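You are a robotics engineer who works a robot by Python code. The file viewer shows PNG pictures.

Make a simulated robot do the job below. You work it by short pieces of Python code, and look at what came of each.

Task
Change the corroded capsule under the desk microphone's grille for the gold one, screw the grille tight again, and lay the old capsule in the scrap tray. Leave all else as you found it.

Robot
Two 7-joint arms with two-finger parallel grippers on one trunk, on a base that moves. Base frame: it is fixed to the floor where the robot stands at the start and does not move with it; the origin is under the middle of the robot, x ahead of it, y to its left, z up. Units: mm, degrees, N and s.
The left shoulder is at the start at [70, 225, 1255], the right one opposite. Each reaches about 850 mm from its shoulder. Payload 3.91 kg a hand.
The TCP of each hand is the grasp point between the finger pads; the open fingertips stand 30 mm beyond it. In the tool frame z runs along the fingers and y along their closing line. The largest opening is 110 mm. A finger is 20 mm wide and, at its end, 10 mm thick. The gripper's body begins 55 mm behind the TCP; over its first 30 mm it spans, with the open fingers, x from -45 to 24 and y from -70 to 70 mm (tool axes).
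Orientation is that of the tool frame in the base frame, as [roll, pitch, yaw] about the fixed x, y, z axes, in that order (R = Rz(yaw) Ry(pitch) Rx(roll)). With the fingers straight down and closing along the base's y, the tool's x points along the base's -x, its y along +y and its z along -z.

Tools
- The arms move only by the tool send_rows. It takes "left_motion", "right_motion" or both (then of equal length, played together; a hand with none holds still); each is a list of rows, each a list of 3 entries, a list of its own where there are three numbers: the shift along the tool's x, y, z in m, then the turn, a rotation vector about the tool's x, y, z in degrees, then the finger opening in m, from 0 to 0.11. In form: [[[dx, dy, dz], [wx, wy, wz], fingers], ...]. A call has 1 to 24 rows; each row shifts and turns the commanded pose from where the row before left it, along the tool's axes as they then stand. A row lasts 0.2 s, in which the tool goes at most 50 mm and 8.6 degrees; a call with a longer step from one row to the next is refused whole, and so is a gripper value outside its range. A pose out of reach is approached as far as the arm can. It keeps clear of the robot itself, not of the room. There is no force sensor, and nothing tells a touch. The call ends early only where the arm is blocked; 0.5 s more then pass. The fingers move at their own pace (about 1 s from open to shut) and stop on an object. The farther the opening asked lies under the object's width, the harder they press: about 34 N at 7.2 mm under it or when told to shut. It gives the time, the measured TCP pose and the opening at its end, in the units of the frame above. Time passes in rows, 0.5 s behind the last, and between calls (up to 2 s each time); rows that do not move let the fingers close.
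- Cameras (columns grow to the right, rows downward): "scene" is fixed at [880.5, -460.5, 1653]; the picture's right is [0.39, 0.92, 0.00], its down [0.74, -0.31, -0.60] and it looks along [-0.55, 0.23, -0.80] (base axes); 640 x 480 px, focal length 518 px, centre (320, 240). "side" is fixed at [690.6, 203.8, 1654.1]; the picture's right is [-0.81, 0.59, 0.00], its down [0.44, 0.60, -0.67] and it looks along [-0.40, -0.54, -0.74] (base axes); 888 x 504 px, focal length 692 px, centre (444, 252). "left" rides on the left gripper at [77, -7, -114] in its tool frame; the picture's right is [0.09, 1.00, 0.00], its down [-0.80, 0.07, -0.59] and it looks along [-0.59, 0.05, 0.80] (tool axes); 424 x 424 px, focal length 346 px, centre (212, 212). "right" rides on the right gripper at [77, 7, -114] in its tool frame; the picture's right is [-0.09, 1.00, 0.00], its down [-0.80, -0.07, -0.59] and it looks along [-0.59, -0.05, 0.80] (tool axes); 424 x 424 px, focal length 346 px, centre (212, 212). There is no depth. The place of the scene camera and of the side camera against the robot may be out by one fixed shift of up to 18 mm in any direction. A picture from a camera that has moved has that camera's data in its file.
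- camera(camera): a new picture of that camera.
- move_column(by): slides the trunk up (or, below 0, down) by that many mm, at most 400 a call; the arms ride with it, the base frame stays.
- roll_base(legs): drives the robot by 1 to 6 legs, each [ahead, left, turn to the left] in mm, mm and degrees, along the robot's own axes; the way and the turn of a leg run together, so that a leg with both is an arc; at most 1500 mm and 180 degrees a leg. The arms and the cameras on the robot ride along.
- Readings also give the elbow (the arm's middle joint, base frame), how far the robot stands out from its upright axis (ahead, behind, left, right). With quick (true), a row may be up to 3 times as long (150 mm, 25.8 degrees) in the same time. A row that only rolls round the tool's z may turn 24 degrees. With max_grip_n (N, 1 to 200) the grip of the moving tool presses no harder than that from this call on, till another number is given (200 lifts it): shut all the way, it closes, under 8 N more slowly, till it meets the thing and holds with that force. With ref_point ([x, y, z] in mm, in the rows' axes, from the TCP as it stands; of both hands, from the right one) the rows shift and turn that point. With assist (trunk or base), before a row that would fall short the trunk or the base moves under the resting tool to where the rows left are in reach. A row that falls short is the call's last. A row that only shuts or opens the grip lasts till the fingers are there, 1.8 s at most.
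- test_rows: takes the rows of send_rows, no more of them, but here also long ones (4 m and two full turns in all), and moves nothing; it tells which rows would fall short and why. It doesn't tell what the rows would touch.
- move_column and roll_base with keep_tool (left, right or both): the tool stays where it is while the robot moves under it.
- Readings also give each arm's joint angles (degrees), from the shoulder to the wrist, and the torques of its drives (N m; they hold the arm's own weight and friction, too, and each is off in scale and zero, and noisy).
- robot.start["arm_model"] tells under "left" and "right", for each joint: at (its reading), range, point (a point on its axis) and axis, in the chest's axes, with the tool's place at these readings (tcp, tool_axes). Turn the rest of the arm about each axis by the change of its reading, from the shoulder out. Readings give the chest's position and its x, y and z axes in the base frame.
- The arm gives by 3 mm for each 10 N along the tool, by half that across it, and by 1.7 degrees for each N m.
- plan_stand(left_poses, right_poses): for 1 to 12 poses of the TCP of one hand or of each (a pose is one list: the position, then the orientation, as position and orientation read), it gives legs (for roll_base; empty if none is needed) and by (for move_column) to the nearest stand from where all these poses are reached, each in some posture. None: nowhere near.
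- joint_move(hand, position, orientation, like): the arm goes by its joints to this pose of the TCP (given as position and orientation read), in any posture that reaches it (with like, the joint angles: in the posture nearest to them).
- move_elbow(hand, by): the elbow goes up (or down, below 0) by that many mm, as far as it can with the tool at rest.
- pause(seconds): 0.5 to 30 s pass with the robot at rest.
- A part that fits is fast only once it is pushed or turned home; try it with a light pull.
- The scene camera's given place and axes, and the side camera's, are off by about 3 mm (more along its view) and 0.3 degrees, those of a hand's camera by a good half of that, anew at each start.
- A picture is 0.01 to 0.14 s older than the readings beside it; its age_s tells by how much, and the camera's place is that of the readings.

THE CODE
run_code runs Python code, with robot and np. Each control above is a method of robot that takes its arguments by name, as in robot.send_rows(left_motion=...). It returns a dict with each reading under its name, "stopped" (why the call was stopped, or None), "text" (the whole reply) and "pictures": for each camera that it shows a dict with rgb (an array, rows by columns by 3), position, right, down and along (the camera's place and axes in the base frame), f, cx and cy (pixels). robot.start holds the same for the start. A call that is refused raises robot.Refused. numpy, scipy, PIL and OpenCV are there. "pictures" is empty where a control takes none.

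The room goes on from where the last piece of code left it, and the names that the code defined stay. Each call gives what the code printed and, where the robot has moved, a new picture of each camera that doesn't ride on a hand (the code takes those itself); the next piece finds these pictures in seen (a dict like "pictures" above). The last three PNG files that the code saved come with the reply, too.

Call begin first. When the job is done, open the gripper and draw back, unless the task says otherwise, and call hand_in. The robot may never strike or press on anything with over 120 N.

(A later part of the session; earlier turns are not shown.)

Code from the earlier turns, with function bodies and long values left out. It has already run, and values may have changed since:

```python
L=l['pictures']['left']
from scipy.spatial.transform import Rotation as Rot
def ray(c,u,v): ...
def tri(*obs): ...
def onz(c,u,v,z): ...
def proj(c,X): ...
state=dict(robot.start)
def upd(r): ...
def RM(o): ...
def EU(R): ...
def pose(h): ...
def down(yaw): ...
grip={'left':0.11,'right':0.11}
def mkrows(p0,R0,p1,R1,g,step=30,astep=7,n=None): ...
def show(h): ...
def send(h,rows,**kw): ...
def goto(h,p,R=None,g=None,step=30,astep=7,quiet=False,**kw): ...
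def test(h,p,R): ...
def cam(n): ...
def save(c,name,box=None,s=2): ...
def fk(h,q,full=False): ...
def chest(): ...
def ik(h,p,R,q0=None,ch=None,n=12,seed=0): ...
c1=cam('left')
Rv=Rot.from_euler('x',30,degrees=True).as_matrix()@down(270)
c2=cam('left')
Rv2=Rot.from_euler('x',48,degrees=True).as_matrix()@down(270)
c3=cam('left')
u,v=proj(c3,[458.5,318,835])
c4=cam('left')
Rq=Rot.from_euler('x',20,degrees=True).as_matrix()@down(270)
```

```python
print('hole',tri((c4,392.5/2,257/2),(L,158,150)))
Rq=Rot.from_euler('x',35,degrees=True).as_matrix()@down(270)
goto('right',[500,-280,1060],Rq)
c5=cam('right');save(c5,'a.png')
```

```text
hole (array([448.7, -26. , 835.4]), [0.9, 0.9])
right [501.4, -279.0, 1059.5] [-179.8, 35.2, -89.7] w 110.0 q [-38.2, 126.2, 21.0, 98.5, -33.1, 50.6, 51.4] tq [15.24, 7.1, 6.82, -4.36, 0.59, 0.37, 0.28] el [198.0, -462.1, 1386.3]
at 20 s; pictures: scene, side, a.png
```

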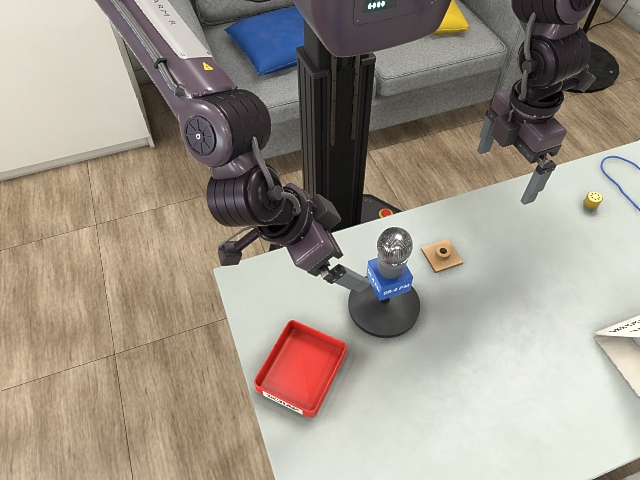

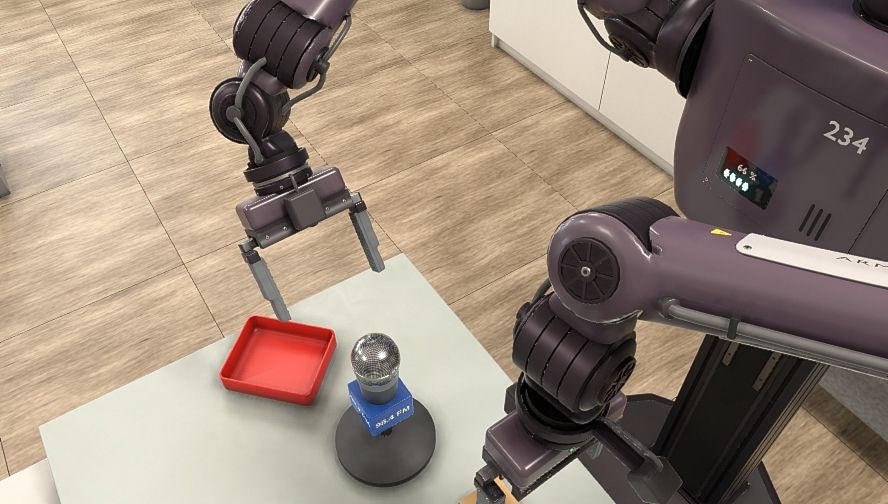

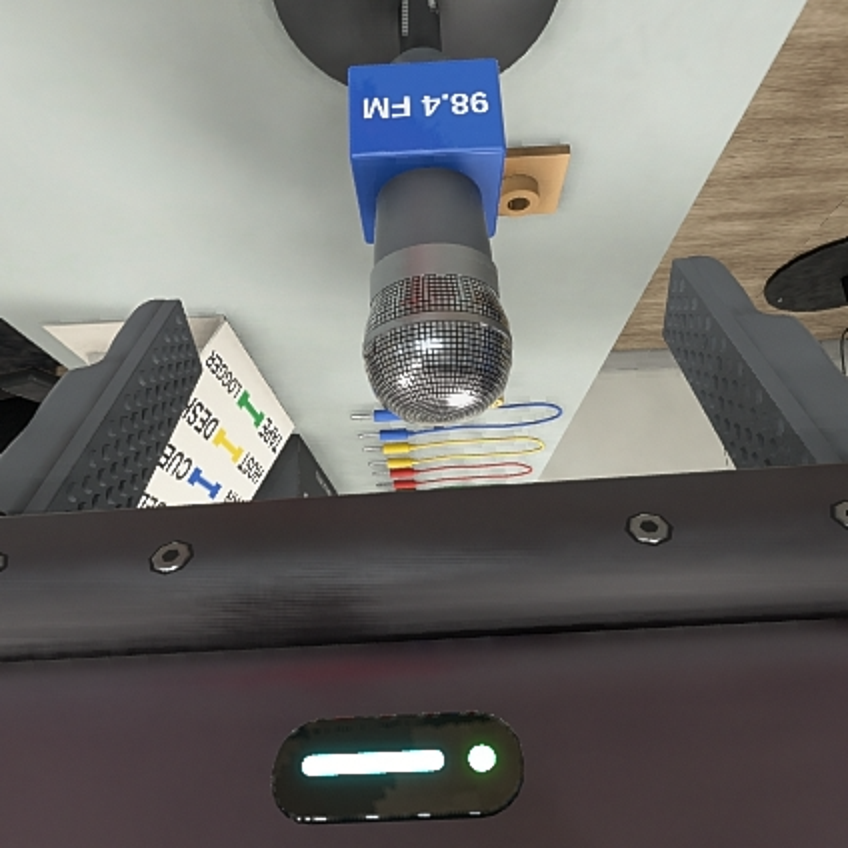

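```python
Rq2=Rot.from_euler('x',58,degrees=True).as_matrix()@down(270)
goto('right',[500,-275,985],Rq2)
c6=cam('right');save(c6,'a.png',(100,0,324,260),4)
goto('right',[500,-280,1090],Rq)
Rq3=Rot.from_euler('z',-65,degrees=True).as_matrix()@Rq
test('right',[420,-215,1070],Rq3)
```

```text
right [497.8, -276.2, 986.4] [179.7, 57.9, -90.5] w 110.0 q [-64.5, 116.6, 31.2, 88.9, -11.3, 60.1, 52.2] tq [14.64, 3.61, 7.44, -2.58, 0.87, 0.51, 0.18] el [208.8, -488.9, 1304.6]
right [500.6, -279.3, 1090.8] [-179.8, 34.8, -90.0] w 110.0 q [-32.3, 128.1, 18.2, 99.0, -32.8, 53.9, 53.9] tq [14.3, 7.83, 6.91, -5.7, 0.76, 0.47, 0.22] el [189.2, -456.4, 1404.9]
every row is in reach
at 22 s; pictures: scene, side, a.png
```

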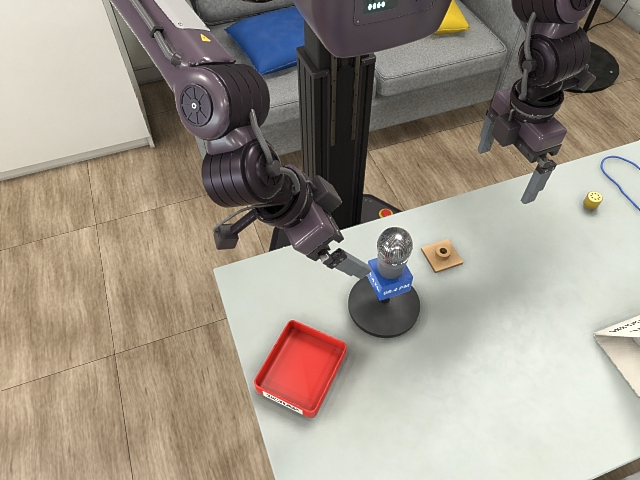

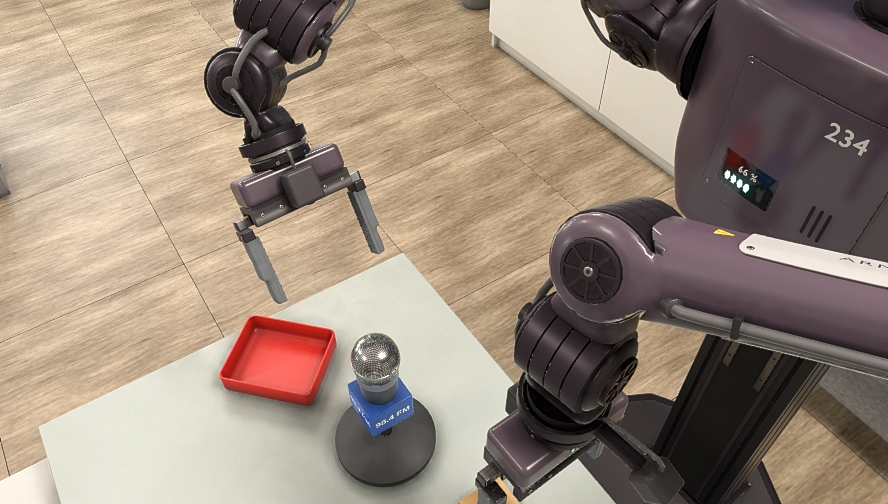

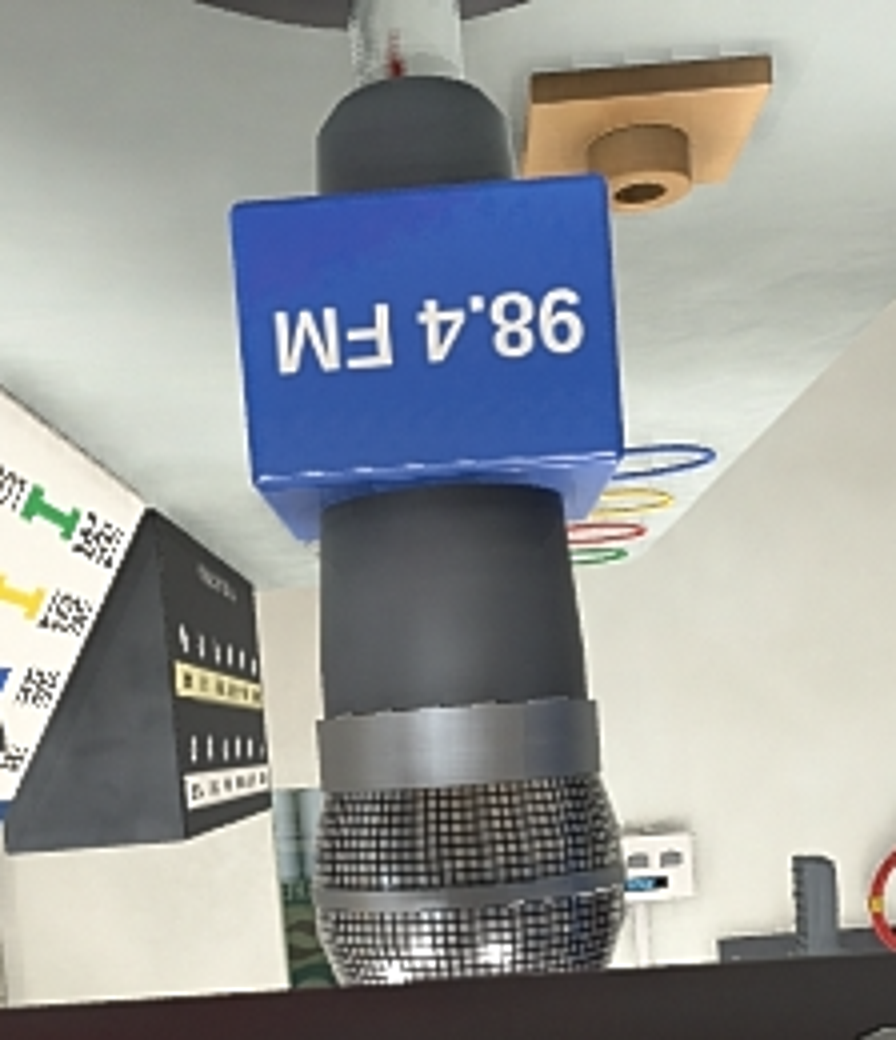

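```python
goto('right',[420,-215,1070],Rq3)
c7=cam('right');save(c7,'a.png',(100,0,324,260),4)
save(c5,'b.png',(100,0,324,260),4)
```

```text
right [418.3, -216.2, 1070.7] [179.6, 34.9, -155.0] w 110.0 q [-14.6, 109.4, 18.3, 142.8, -48.0, -7.3, 126.4] tq [9.01, 7.08, 5.79, -3.05, 0.82, -0.13, 0.16] el [115.0, -506.8, 1354.4]
at 25 s; pictures: scene, side, a.png, b.png
```

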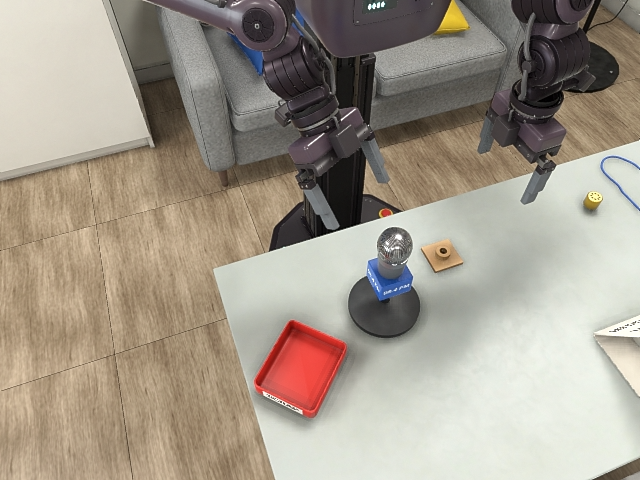

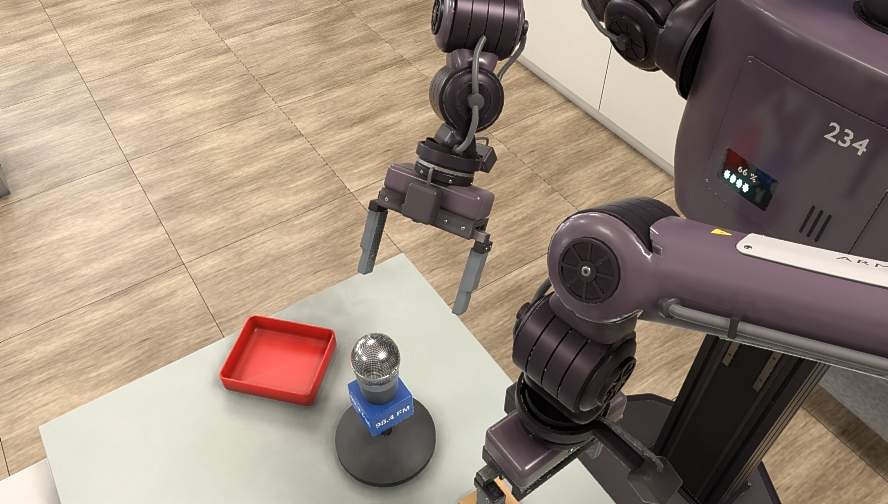

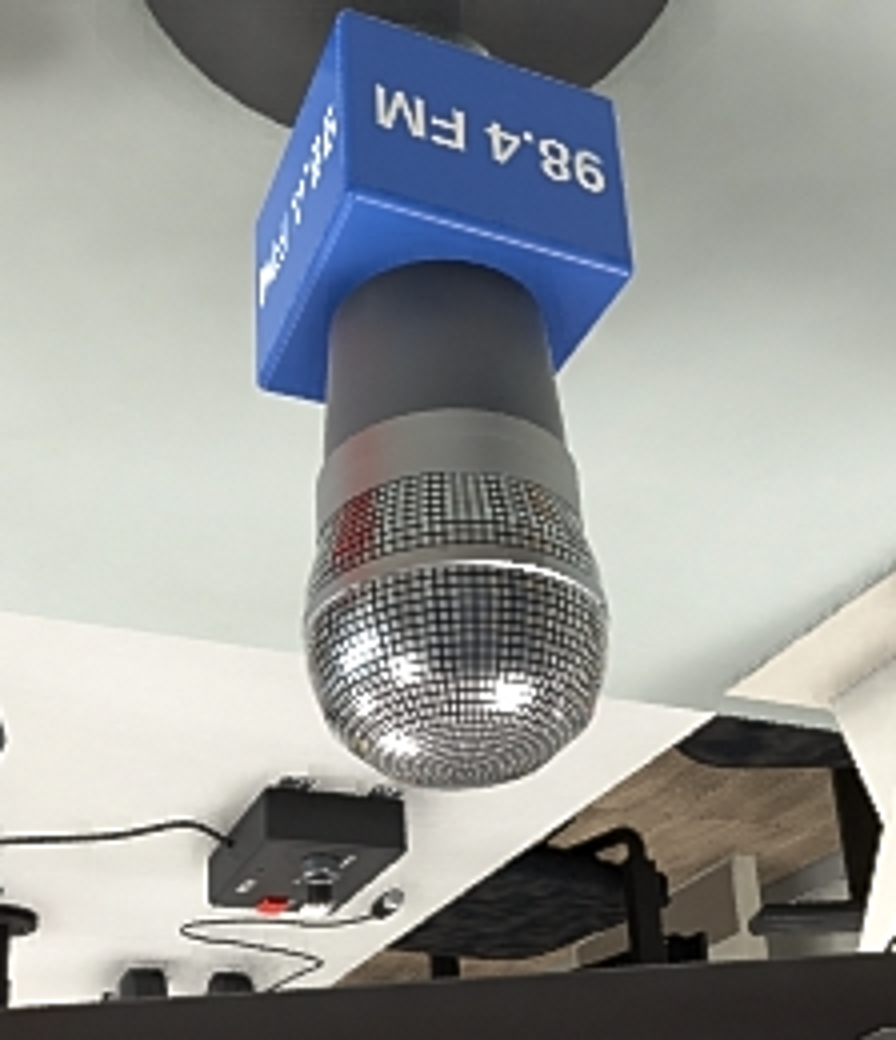

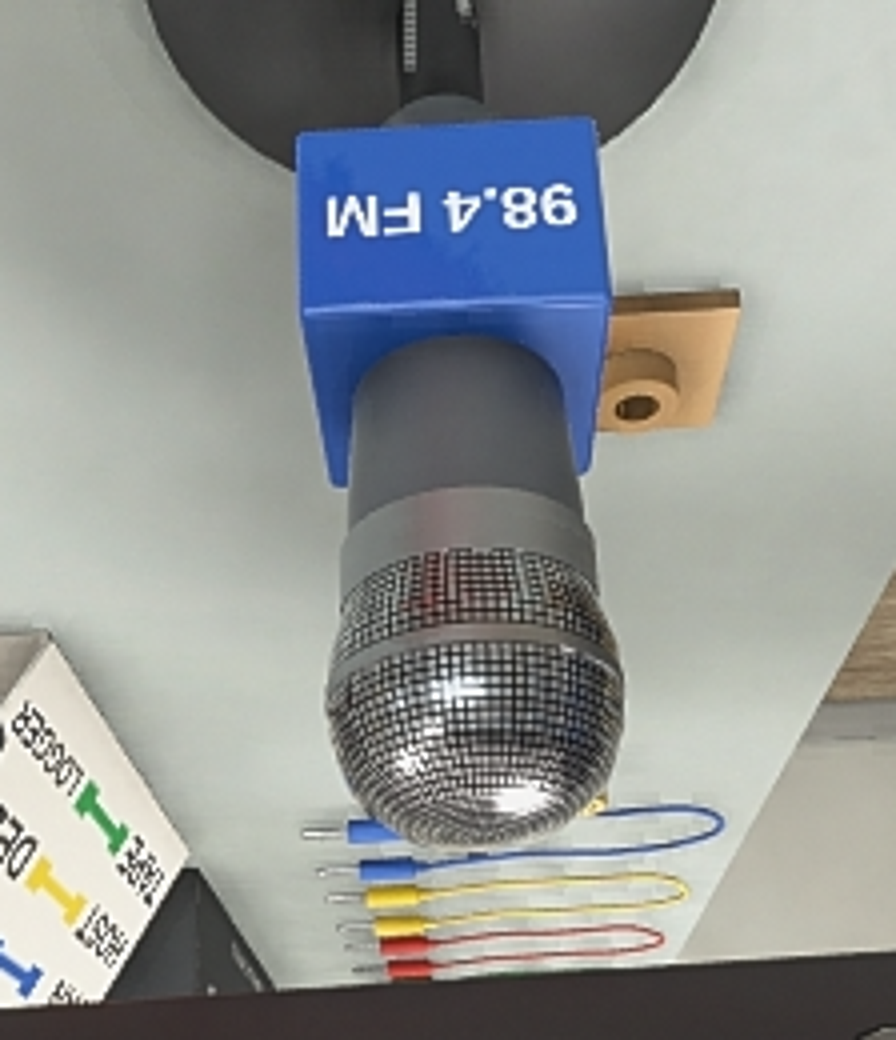

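```python
def Z(c,u,v,box=(100,0),s=4): return (c,box[0]+u/s,box[1]+v/s)
print('ball',tri(Z(c5,476,700),Z(c7,457,640)))
A=tri(Z(c5,611,295),Z(c7,353,192),Z(c6,624,455));print('top -x,-y',A)
B=tri(Z(c5,302,312),Z(c7,257,385),Z(c6,253,482));print('top +x,-y',B)
C=tri(Z(c5,592,470),Z(c7,633,270));print('top -x,+y',C)
print('bot -x,-y',tri(Z(c5,595,117),Z(c7,343,8),Z(c6,606,174)))
print('hole',tri(Z(c5,637,407),Z(c6,640,191),(c4,392.5/2,257/2),(L,158,150)))
def ony(c,u,v,y):
    p,d=ray(c,u,v);return (p+d*(y-p[1])/d[1]).round(1)
for nm,u,v in[('collar bot L',317,720),('collar bot R',598,699),('collar top L',321,790),('collar top R',601,770),('band L',314,900),('band R',626,880),('body low L',321,520),('body low R',565,505)]:
    print(nm,ony(*Z(c6,u,v),-178))
```

```text
ball (array([ 499.5, -177.4, 1004.6]), [0.7, 0.7])
top -x,-y (array([ 470.9, -203.1,  940.2]), [1.0, 0.6, 0.5])
top +x,-y (array([ 525.7, -205.9,  939.7]), [0.4, 0.4, 0.8])
top -x,+y (array([ 472.5, -149.8,  940.3]), [0.7, 0.7])
bot -x,-y (array([ 470.7, -203.5,  900. ]), [0.9, 0.5, 0.5])
hole (array([447.3, -25.7, 836.9]), [1.6, 0.5, 1.9, 0.7])
collar bot L [ 523.8 -178.   975.3]
collar bot R [ 476.1 -178.   975.5]
collar top L [ 524.1 -178.   987.2]
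collar top R [ 476.4 -178.   987.5]
band L [ 526.9 -178.  1006. ]
band R [ 473.5 -178.  1006.4]
body low L [ 520.3 -178.   941.9]
body low R [ 479.3 -178.   943. ]
at 25 s; pictures: none, as the robot has not moved
```

```python
def frame(z,x):
    z=np.array(z,float);z/=np.linalg.norm(z);x=np.array(x,float);x-=z*(x@z);x/=np.linalg.norm(x)
    return np.column_stack([x,np.cross(z,x),z])
MX=np.array([499.5,-177.5])
fy=np.radians(-2.3)
Rhold=frame([np.sin(fy),-np.cos(fy),0],[0,0,1]);print(Rhold,EU(Rhold))
cp,cR=chest();print(cp)
for dy,dz in[(0,0),(0,-100),(-100,0),(-100,-100),(-100,-200)]:
    ch=(cp+[0,dy,dz],cR)
    print('---',dy,dz)
    print('Lhold',ik('left',[*MX,922],Rhold,ch=ch,n=8))
    print('Rgr',ik('right',[*MX,1006],down(300),ch=ch,n=6))
```

```text
solution.py:74: UserWarning: Gimbal lock detected. Setting third angle to zero since it is not possible to uniquely determine all angles.
[[ 0.         -0.9991944  -0.04013179]
 [ 0.          0.04013179 -0.9991944 ]
 [ 1.          0.          0.        ]] [ 87.7 -90.    0. ]
[   3.4   -2.  1253. ]
--- 0 0
Lhold [(array([  60.,   11., -107.,   60.,   20.,   41., -110.]), 34, array([ 324.,  263., 1098.])), (array([  50.,   12.,  -82.,   61.,  -13.,   42., -137.]), 35, array([ 298.,  268., 1063.])), (array([ 36.,  -6., -27.,  42., -70.,  15., 172.]), 0, array([ 258.,  186., 1022.])), (array([  43.,    8.,  -62.,   56.,  -38.,   37., -158.]), 14, array([ 279.,  247., 1038.])), (array([  55.,   12.,  -93.,   61.,    3.,   43., -124.]), 35, array([ 311.,  270., 1080.]))]
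Rgr [(array([-63., 147.,  55.,  98., -68.,  19.,  32.]), 0, array([ 307., -375., 1362.])), (array([ 115.,   34., -121.,   98.,  -71.,   18.,   31.]), 13, array([ 308., -379., 1352.]))]
--- 0 -100
Lhold [(array([  72.,   18., -108.,   77.,   19.,   32., -104.]), 39, array([ 345.,  300., 1059.])), (array([  52.,   18.,  -72.,   77.,  -22.,   32., -133.]), 39, array([303., 299., 979.])), (array([  64.,   20.,  -93.,   78.,    2.,   34., -116.]), 43, array([ 328.,  308., 1025.]))]
Rgr [(array([-53., 147.,  60.,  97., -79.,  29.,  29.]), 0, array([ 285., -374., 1301.]))]
--- -100 0
Lhold [(array([  65.,   24., -116.,   69.,   32.,   45., -103.]), 31, array([ 320.,  230., 1124.])), (array([  49.,   27.,  -81.,   71.,  -14.,   48., -137.]), 35, array([ 280.,  244., 1074.])), (array([ 31.,   3., -16.,  51., -81.,  12., 172.]), 0, array([ 239.,  134., 1005.])), (array([  57.,   27.,  -97.,   71.,    8.,   48., -121.]), 50, array([ 298.,  246., 1099.]))]
Rgr [(array([ 113.,   19., -119.,   93.,  -68.,   21.,   43.]), 16, array([ 339., -404., 1360.]))]
--- -100 -100
Lhold [(array([  81.,   30., -123.,   85.,   34.,   36.,  -96.]), 24, array([ 334.,  259., 1101.])), (array([  46.,   31.,  -62.,   85.,  -32.,   37., -138.]), 34, array([268., 264., 975.])), (array([  59.,   35.,  -84.,   87.,   -8.,   40., -123.]), 49, array([ 290.,  282., 1022.]))]
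Rgr []
--- -100 -200
Lhold [(array([  92.,   36., -118.,   96.,   27.,   33.,  -91.]), 29, array([ 324.,  285., 1053.])), (array([  51.,   33.,  -55.,   95.,  -36.,   31., -127.]), 45, array([278., 275., 896.])), (array([  61.,   38.,  -71.,   96.,  -19.,   34., -118.]), 48, array([289., 295., 937.]))]
Rgr []
at 25 s; pictures: none, as the robot has not moved
```

```python
import warnings;warnings.filterwarnings('ignore')
qa=[-50,135,45,98,-68,19,32];qb=[115,34,-121,98,-71,18,31]
for dy,dz in[(0,0),(0,50),(0,100),(50,50)]:
    ch=(cp+[0,dy,dz],cR)
    print('---',dy,dz)
    print('Lhold',ik('left',[*MX,922],Rhold,[57,27,-97,71,8,48,-121],ch=ch))
    for nm,p in[('gr',[*MX,1006]),('grup',[*MX,1080]),('holder',[447,-26,870]),('holderup',[447,-26,1080]),('tray',[560,-355,860]),('rest',[400,-320,850])]:
        print(nm,[o[:2] for o in ik('right',p,down(300),qa,ch=ch)],[o[:2] for o in ik('right',p,down(300),qb,ch=ch)])
```

```text
--- 0 0
Lhold [(array([  57.,   12.,  -98.,   61.,    9.,   43., -119.]), 35, array([ 316.,  269., 1087.]))]
gr [(array([-63., 147.,  55.,  98., -68.,  19.,  32.]), 0)] [(array([ 117.,   33., -125.,   99.,  -68.,   20.,   33.]), 16)]
grup [(array([-55., 147.,  58.,  98., -75.,  27.,  30.]), 0)] [(array([ 130.,   31., -128.,   99.,  -69.,   30.,   33.]), 15)]
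holder [] [(array([  93.,   12., -117.,   91.,  -63.,    3.,   49.]), 21)]
holderup [] [(array([ 129.,   13., -119.,  102.,  -63.,   33.,   57.]), 21)]
tray [] [(array([  87.,   43., -112.,   64.,  -67.,    8.,   -7.]), 17)]
rest [(array([-62., 132.,  21., 110., -40.,   3.,  22.]), 4)] [(array([  80.,   67., -105.,  107.,  -68.,  -11.,    8.]), 16)]
--- 0 50
Lhold [(array([  52.,    6., -100.,   48.,   13.,   49., -119.]), 29, array([ 304.,  236., 1116.]))]
gr [] [(array([ 108.,   34., -122.,   96.,  -67.,   13.,   31.]), 17)]
grup [(array([-60., 147.,  56.,  99., -70.,  22.,  32.]), 0)] [(array([ 121.,   32., -126.,   99.,  -68.,   23.,   33.]), 16)]
holder [] [(array([  84.,   11., -115.,   84.,  -63.,   -3.,   43.]), 21)]
holderup [] [(array([ 121.,   13., -119.,  102.,  -62.,   25.,   57.]), 22)]
tray [] [(array([  78.,   40., -106.,   56.,  -64.,    5.,  -11.]), 20)]
rest [] [(array([  73.,   64., -105.,  101.,  -61.,  -13.,    5.]), 23)]
--- 0 100
Lhold [(array([  46.,   -4.,  -97.,   27.,   10.,   60., -125.]), 19, array([ 282.,  183., 1145.]))]
gr [] [(array([  99.,   34., -119.,   92.,  -66.,    7.,   28.]), 18)]
grup [(array([-66., 147.,  55.,  98., -65.,  17.,  33.]), 0)] [(array([ 113.,   33., -124.,   98.,  -67.,   16.,   32.]), 17)]
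holder [] [(array([  75.,   11., -112.,   76.,  -62.,   -9.,   36.]), 22)]
holderup [] [(array([ 113.,   12., -119.,  100.,  -62.,   18.,   56.]), 22)]
tray [] [(array([  70.,   35., -103.,   46.,  -61.,    4.,  -16.]), 23)]
rest [] [(array([  64.,   60., -102.,   93.,  -55.,  -15.,    0.]), 29)]
--- 50 50
Lhold [(array([  51.,   -4.,  -98.,   37.,   11.,   50., -121.]), 19, array([ 298.,  235., 1112.]))]
gr [(array([-61., 146.,  41.,  99., -56.,  19.,  30.]), 1)] [(array([ 109.,   41., -123.,   97.,  -68.,   12.,   24.]), 16)]
grup [(array([-51., 145.,  42., 101., -62.,  26.,  29.]), 2)] [(array([ 122.,   39., -128.,   99.,  -70.,   21.,   26.]), 14)]
holder [] [(array([  85.,   20., -116.,   90.,  -62.,   -5.,   39.]), 22)]
holderup [] [(array([ 122.,   21., -121.,  107.,  -64.,   23.,   53.]), 20)]
tray [] [(array([  77.,   42., -106.,   50.,  -65.,    8.,  -19.]), 19)]
rest [(array([-66., 147.,   0., 102., -13.,   8.,  28.]), 0)] [(array([ 67.,  69., -98.,  97., -61., -11.,  -4.]), 23)]
at 25 s; pictures: none, as the robot has not moved
```

```python
goto('right',[420,-380,1150],down(250))
goto('left',[450,200,1100],down(0))
r=upd(robot.roll_base(legs=[[0,-110,0]]));print(r['text'])
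```

```text
right [421.2, -378.9, 1148.4] [-179.9, -0.1, -110.0] w 110.0 q [-10.0, 134.1, 12.3, 110.5, -70.3, 39.3, 56.7] tq [11.46, 8.04, 5.77, -6.16, -0.07, 0.03, 0.33] el [127.5, -437.4, 1460.2]
left [449.2, 200.6, 1101.1] [179.7, -0.1, -0.1] w 110.0 q [141.1, 38.1, -133.3, 113.4, -67.5, 31.9, -23.4] tq [9.49, -3.51, 3.7, -3.09, -0.07, 0.11, 0.15] el [233.7, 399.2, 1435.3]
time_s: 32.6
left_position: [449.8, 89.9, 1101.7]
left_orientation: [179.8, -0.2, 0.0]
left_grip_width: 110.0
left_joint angles: [141.1, 38.1, -133.3, 113.5, -67.5, 31.7, -23.3]
left_joint torques: [9.33, -2.96, 3.16, -3.11, -0.08, 0.07, 0.06]
left_elbow: [234.4, 291.1, 1438.3]
right_position: [422.1, -488.1, 1148.4]
right_orientation: [-179.9, 0.0, -110.0]
right_grip_width: 110.0
right_joint angles: [-10.1, 134.1, 12.3, 110.5, -70.2, 39.3, 56.8]
right_joint torques: [11.49, 7.73, 5.82, -5.82, -0.14, 0.13, 0.24]
right_elbow: [127.6, -544.2, 1462.3]
trunk travel left (down, up): [-750.0, 190.0]
robot x, y, heading: [-1.7, -108.7, 0.3]
stands out: [552.0, 265.0, 473.0, 520.0]
chest position: [4.4, -112.1, 1253.8]
chest axes: [[1.0, 0.0014, -0.0035], [-0.0014, 1.0, 0.0025], [0.0035, -0.0025, 1.0]]
at 33 s; pictures: scene, side
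```

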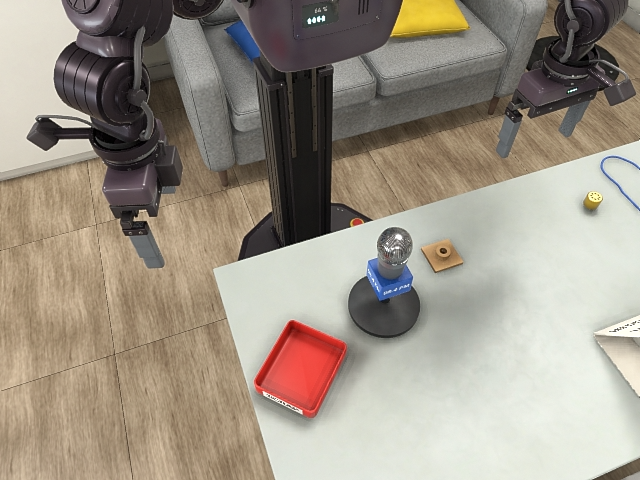

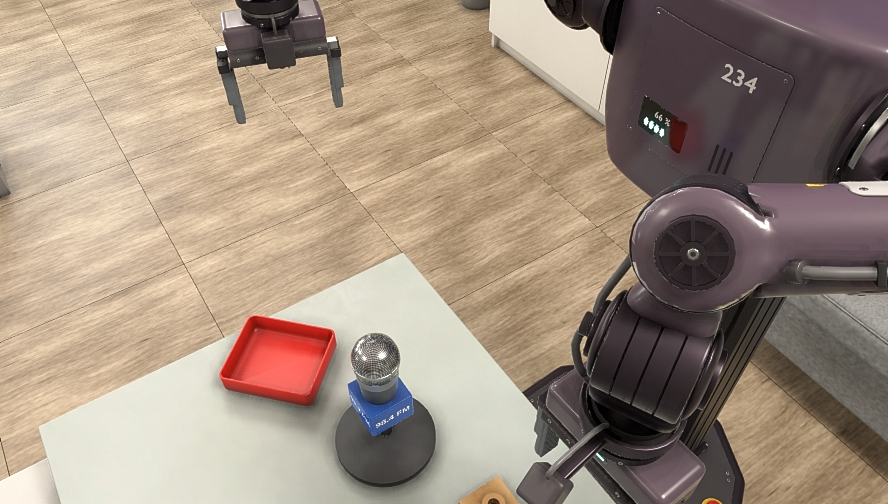

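```python
sol=ik('right',[450,-480,1130],down(270),qb);print(sol)
try:
    r=upd(robot.joint_move(hand='right',position=[450,-480,1130],orientation=[180,0,-90],like=[float(x) for x in sol[0][0]]));print(r['stopped']);show('right')
except robot.Refused as e: print('refused',e)
test('left',[503,-60,1000],Rhold)
```

```text
[(array([ 150.,   55., -145.,  102.,  -84.,   29.,   33.]), 0, array([ 174., -575., 1402.]))]
None
right [449.0, -480.6, 1129.7] [179.8, 0.1, -89.7] w 110.0 q [150.7, 56.2, -144.4, 102.6, -84.7, 28.6, 32.4] tq [13.2, -8.08, 6.84, -4.61, -0.22, 0.03, 0.22] el [170.6, -580.1, 1398.5]
every row is in reach
at 39 s; pictures: scene, side
```

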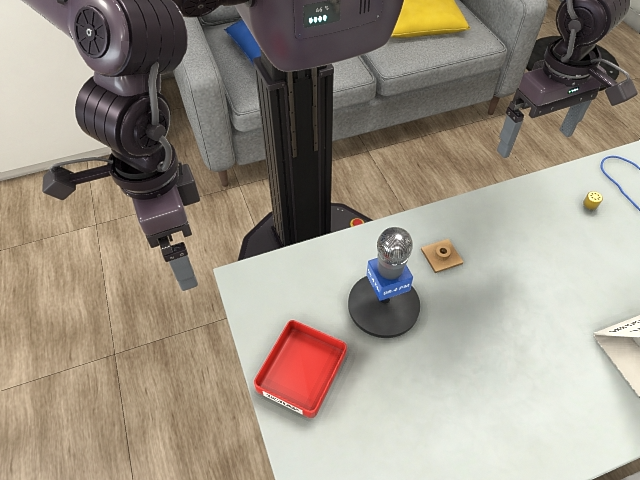

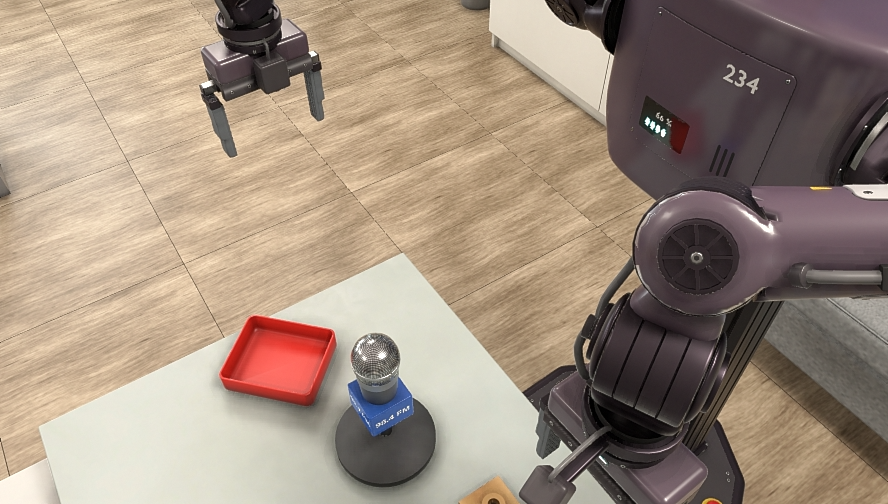

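```python
goto('left',[505,-20,1020],Rhold)
goto('left',[504,-60,960],Rhold)
c8=cam('left');save(c8,'a.png')
for P in [A[0],B[0],C[0],[527.5,-152,940]]:print(proj(c8,P)*2)
```

```text
left [505.8, -21.5, 1020.4] [26.1, -89.9, 61.3] w 110.0 q [76.3, 52.7, -114.2, 87.7, 24.8, 57.4, -102.8] tq [10.92, 3.6, 4.64, 1.0, 1.22, 0.19, 0.11] el [260.4, 344.1, 1201.9]
left [504.4, -59.7, 961.4] [165.8, -89.8, -77.9] w 110.0 q [68.8, 44.1, -113.6, 80.4, 27.0, 54.9, -106.1] tq [10.6, 2.09, 4.35, 1.09, 1.22, 0.24, 0.01] el [277.5, 313.0, 1165.2]
[492.10864782 235.16200857]
[350.30478721 223.50012802]
[506.01085166 297.16211883]
[336.41884602 284.00216425]
at 44 s; pictures: scene, side, a.png
```

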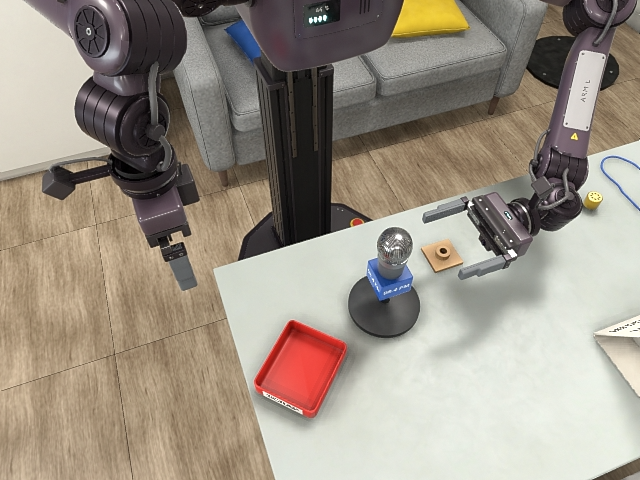

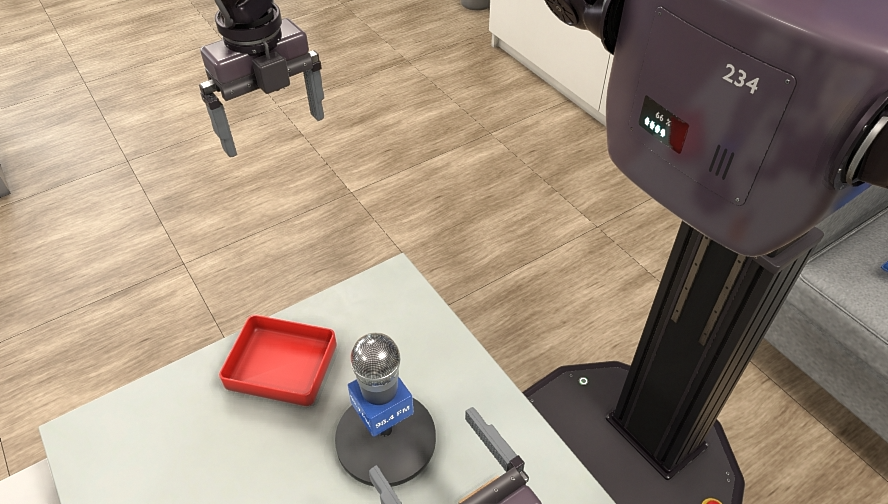

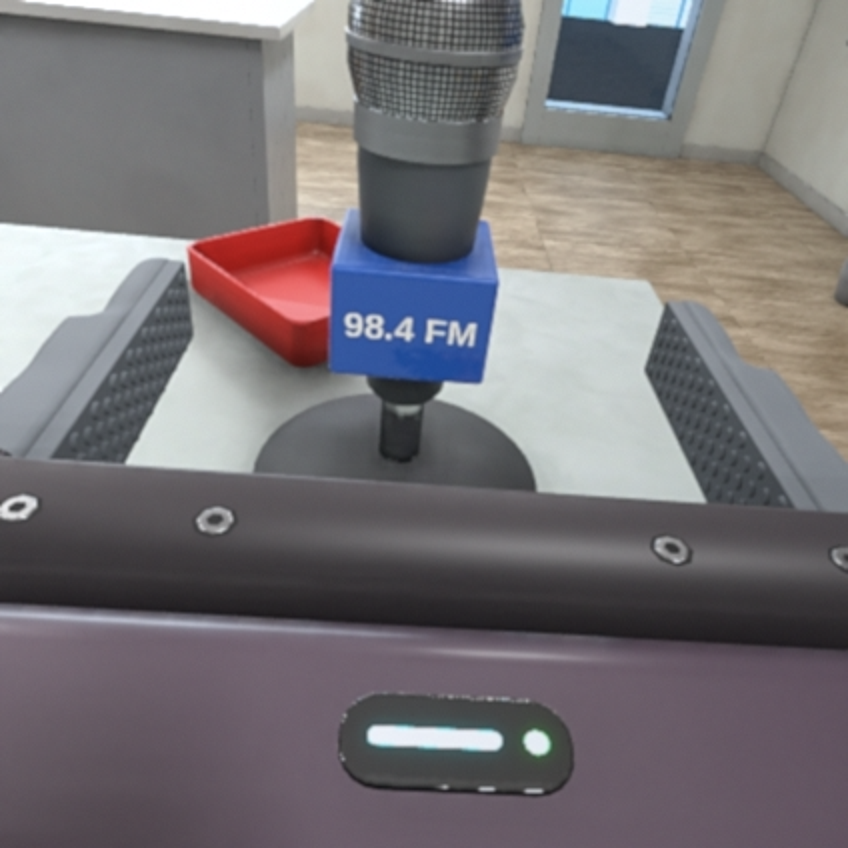

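```python
cmd={}
def setcmd(h): cmd[h]=pose(h)
def go(h,p=None,R=None,g=None,step=30,astep=7,quiet=False,n=None,**kw):
    p0,R0=cmd[h]
    if p is None:p=p0
    if R is None:R=R0
    if g is not None: grip[h]=g
    r=send(h,mkrows(p0,R0,p,R,grip[h],step,astep,n),**kw)
    cmd[h]=(np.array(p,float),R)
    pm,Rm=pose(h)
    if r['stopped']: setcmd(h)
    if not quiet: print(h,'at',pm,'err',(pm-p).round(1),np.degrees(Rot.from_matrix(Rm@R.T).as_rotvec()).round(2),'w',state[h+'_grip_width'],'q',state[h+'_joint angles'],'tq',state[h+'_joint torques'])
    return r
setcmd('left');setcmd('right')
go('left',[530,-90,945],Rhold);c9=cam('left')
go('left',[475,-90,945],Rhold);c10=cam('left')
go('left',[503,-100,922],Rhold);c11=cam('left')
save(c9,'a.png',(60,0,364,240),3);save(c10,'b.png',(60,0,364,240),3);save(c11,'c.png',(60,0,364,240),3)
```

```text
left at [530.1 -87.1 942.9] err [ 0.1  2.9 -2.1] [-0.2  -0.03  0.1 ] w 110.0 q [64.9, 36.0, -109.8, 70.3, 27.3, 56.4, -104.7] tq [11.86, 3.3, 4.29, 1.16, 1.22, 0.24, 0.03]
left at [474.6 -87.1 943.4] err [-0.4  2.9 -1.6] [-0.08 -0.06  0.3 ] w 110.0 q [67.0, 42.5, -115.6, 84.0, 27.5, 49.9, -110.1] tq [10.17, 2.21, 4.47, 1.55, 1.4, 0.41, 0.11]
left at [501.5 -99.  920.9] err [-1.5  1.  -1.1] [-0.2 -0.   0.1] w 110.0 q [62.8, 35.9, -111.8, 72.8, 28.1, 53.8, -107.9] tq [11.38, 3.38, 3.87, 1.27, 1.24, 0.28, 0.02]
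at 47 s; pictures: scene, side, a.png, b.png, c.png
```

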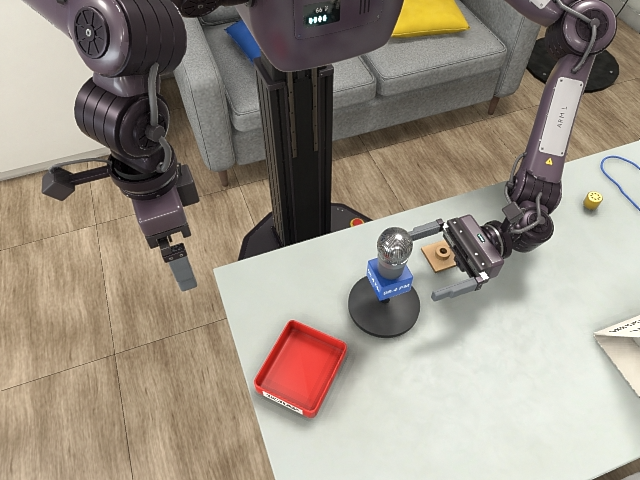

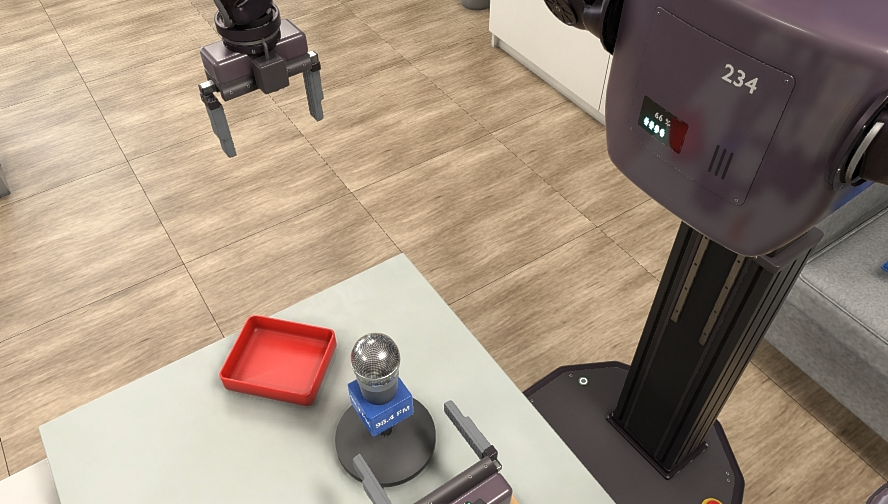

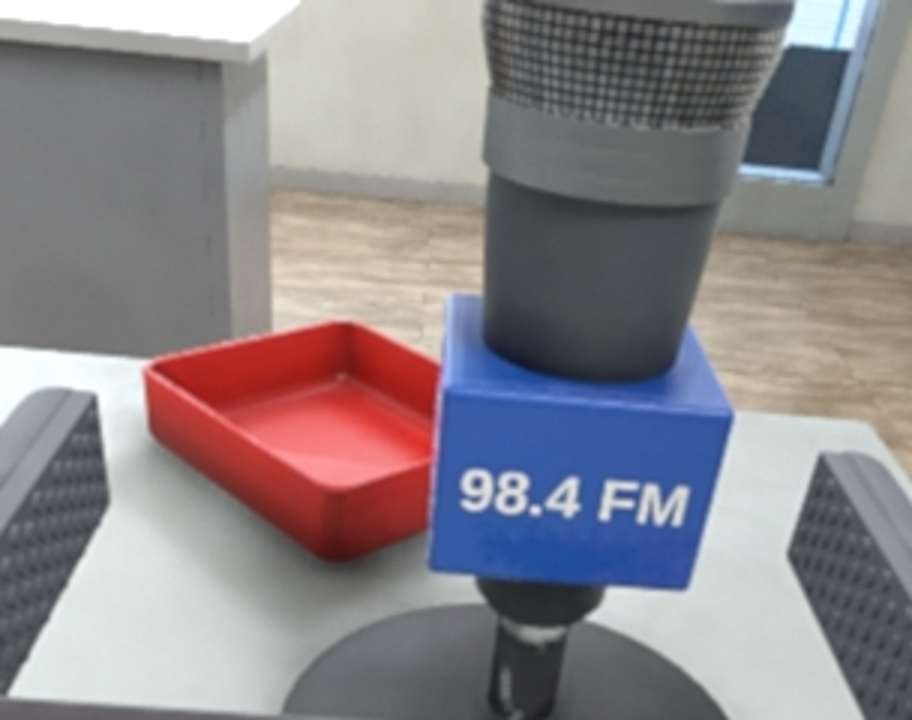

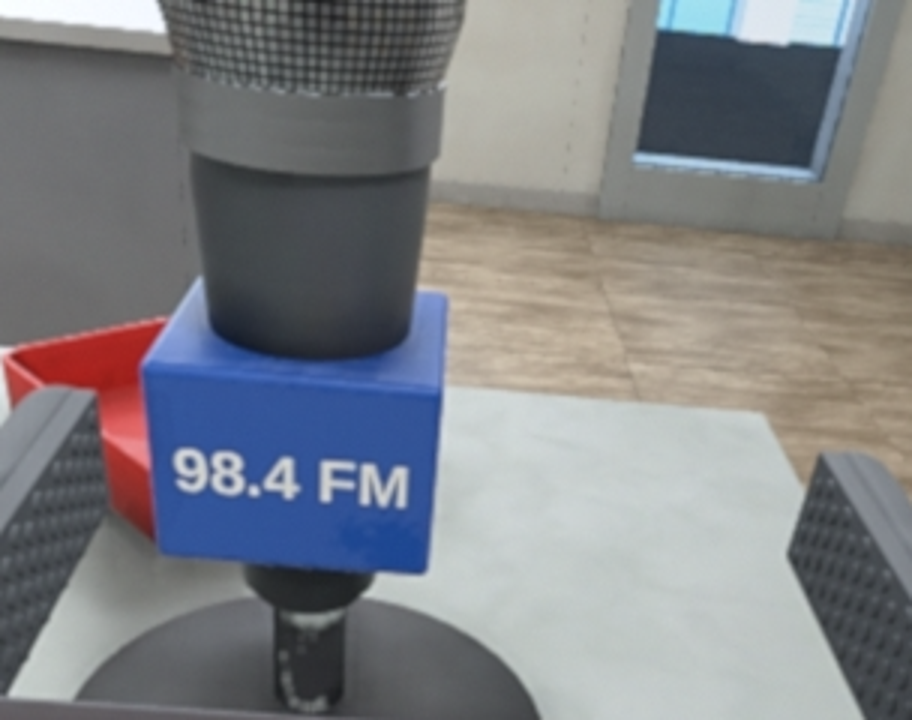

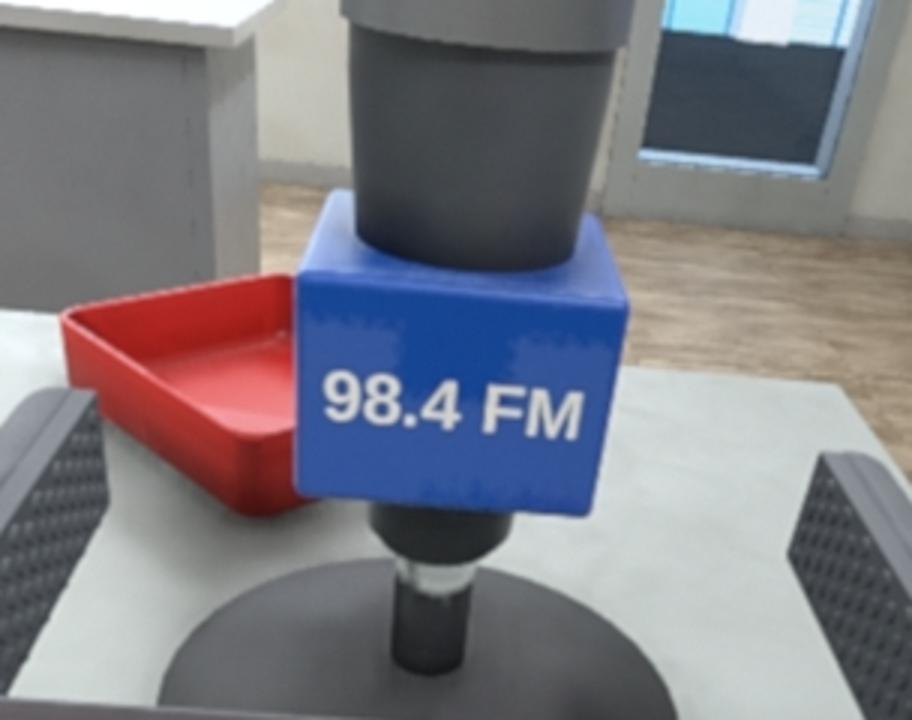

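```python
def Y(c,u,v): return Z(c,u,v,(60,0),3)
print('top +x',tri(Y(c9,440,391),Y(c10,142,364),Y(c11,296,274),(c8,166,133.5)))
print('top -x',tri(Y(c9,734,416),Y(c10,444,392),Y(c11,629,304),(c8,249,140.5)))
print('bot +x',tri(Y(c9,429,571),Y(c10,159,555),Y(c11,295,495),(c8,164.5,186)))
print('bot -x',tri(Y(c9,690,589),Y(c10,428,574),Y(c11,590,517),(c8,241.5,191)))
print('far +x',tri(Y(c9,448,294),Y(c11,333,189),(c8,174,105.5)))
print('far -x',tri(Y(c10,448,294),Y(c11,595,213),(c8,244.5,111)))
print('table corner',tri(Y(c9,868,422),Y(c10,765,412),Y(c11,838,384)))
```

```text
top +x (array([ 528.9, -155.4,  943.6]), [0.9, 0.4, 1.2, 0.6])
top -x (array([ 475.1, -150.3,  944.6]), [0.8, 0.6, 1.1, 1.1])
bot +x (array([ 528.8, -153.1,  904.9]), [0.1, 0.5, 0.9, 1.1])
bot -x (array([ 475. , -149.5,  906.2]), [0.4, 0.6, 1.0, 0.9])
far +x (array([ 525.9, -204.6,  945.1]), [0.8, 1.5, 0.7])
far -x (array([ 473.3, -197.2,  947. ]), [0.7, 0.4, 0.7])
table corner (array([ 304.3, -431.8,  824.4]), [1.7, 0.5, 1.5])
at 47 s; pictures: none, as the robot has not moved
```

```python
fy=np.radians(-3.0)
Rhold=frame([np.sin(fy),-np.cos(fy),0],[0,0,1])
go('left',[503,-140,924],Rhold,g=0.08,step=15)
go('left',[501.3,-176,924],Rhold,step=12)
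c=cam('left');save(c,'a.png')
```

```text
left at [ 502.8 -140.5  922.7] err [-0.2 -0.5 -1.3] [-0.16  0.12  0.2 ] w 80.1 q [63.1, 31.3, -111.5, 72.0, 26.7, 50.5, -108.1] tq [11.68, 2.69, 4.21, 1.63, 1.25, 0.25, 0.09]
left at [ 501.1 -174.5  922.9] err [-0.2  1.5 -1.1] [-0.13  0.15  0.1 ] w 80.1 q [62.7, 27.1, -111.1, 70.9, 25.7, 47.4, -108.6] tq [11.25, 0.44, 4.2, 1.54, 1.43, 0.28, 0.04]
at 49 s; pictures: scene, side, a.png
```

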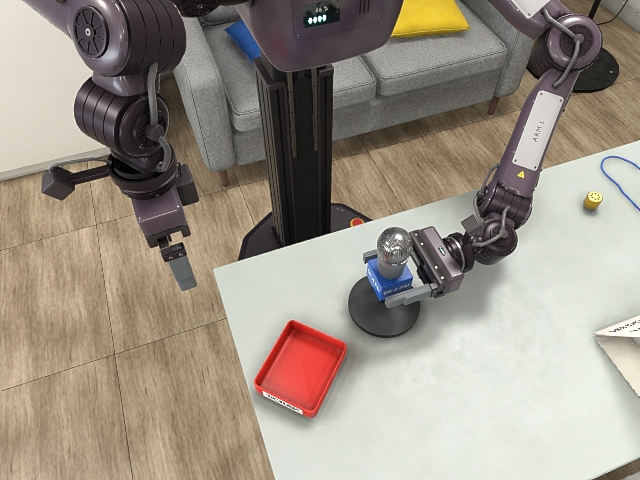

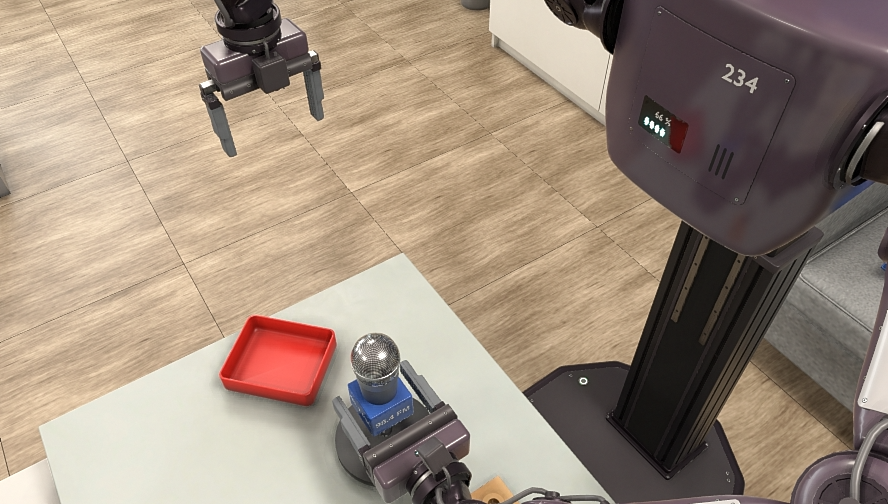

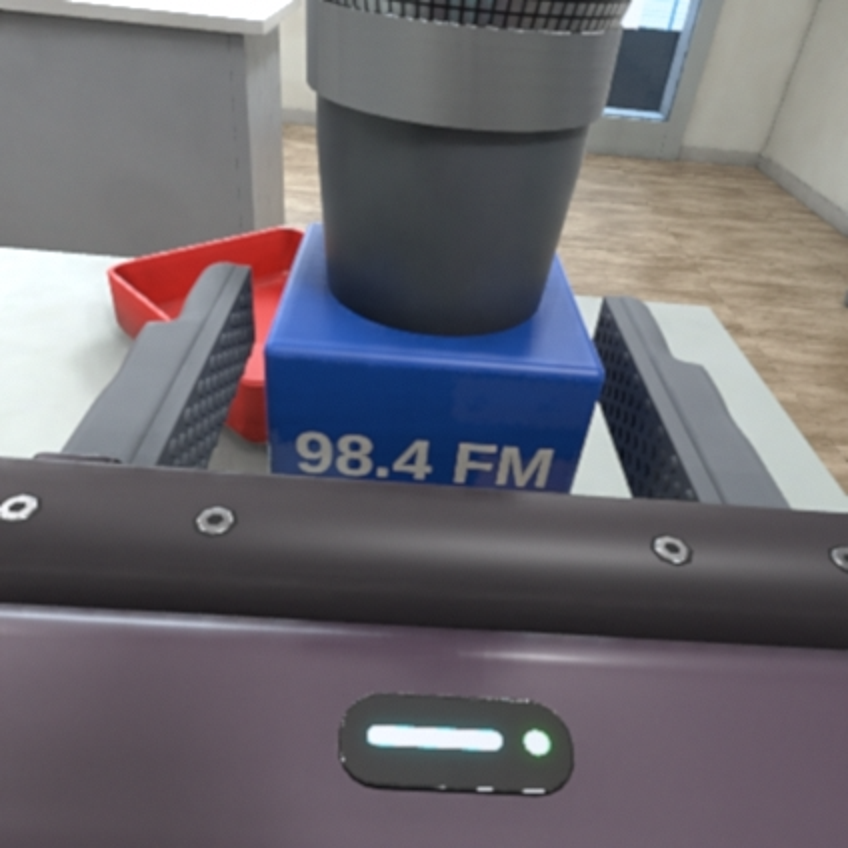

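```python
def intool(h,X):
    p,R=pose(h);return (R.T@(np.array(X)-p)).round(1)
for nm,u,v,z in[('near+x',265,346,944.5),('near-x',604,374,944.5),('far+x',313,224,944.5),('tipL',251,267,932.9),('tipR',603,297,932.9)]:
    print(nm,intool('left',onz(c,u/2,v/2,z)))
```

```text
near+x [ 21.7 -25.6 -22.4]
near-x [ 21.6  26.9 -22.7]
far+x [ 21.6 -25.1  29.4]
tipL [ 10.  -39.1  30.6]
tipR [ 9.8 40.8 30.7]
at 49 s; pictures: none, as the robot has not moved
```

```python
def setgrip(h,g,n=1,**kw):
    grip[h]=g
    r=send(h,[[[0,0,0],[0,0,0],float(g)]]*n,**kw);print(h,'w',state[h+'_grip_width'],state[h+'_position'],'tq',state[h+'_joint torques']);return r
setgrip('left',0.060)
setgrip('left',0.0,max_grip_n=7)
setgrip('left',0.0,n=4,max_grip_n=200)
cL0=cam('left');save(cL0,'a.png')
setcmd('right')
go('right',[490,-300,1110],down(270))
go('right',[500.5,-177.5,1075],down(270))
```

```text
left w 60.1 [501.3, -175.0, 922.9] tq [11.76, 1.37, 4.21, 1.56, 1.38, 0.39, 0.09]
left w 55.9 [501.6, -174.4, 923.2] tq [11.03, 0.41, 4.03, 2.01, 1.27, 0.65, 0.1]
left w 55.9 [501.6, -174.4, 923.2] tq [10.21, -0.5, 4.16, 1.75, 1.39, 1.0, 0.26]
right at [ 489.8 -298.6 1111. ] err [-0.2  1.4  1. ] [ 0.1  0.2 -0.2] w 110.0 q [134.2, 34.0, -127.2, 102.5, -73.2, 32.3, 61.7] tq [16.59, -1.77, 6.47, -5.25, -0.02, 0.06, 0.18]
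right at [ 501.7 -175.9 1074.4] err [ 1.2  1.6 -0.6] [ 0.1  0.1 -0.2] w 110.0 q [124.7, 16.2, -121.1, 93.7, -67.6, 31.5, 75.0] tq [17.12, 1.36, 5.65, -5.19, -0.08, 0.02, 0.21]
at 56 s; pictures: scene, side, a.png
```

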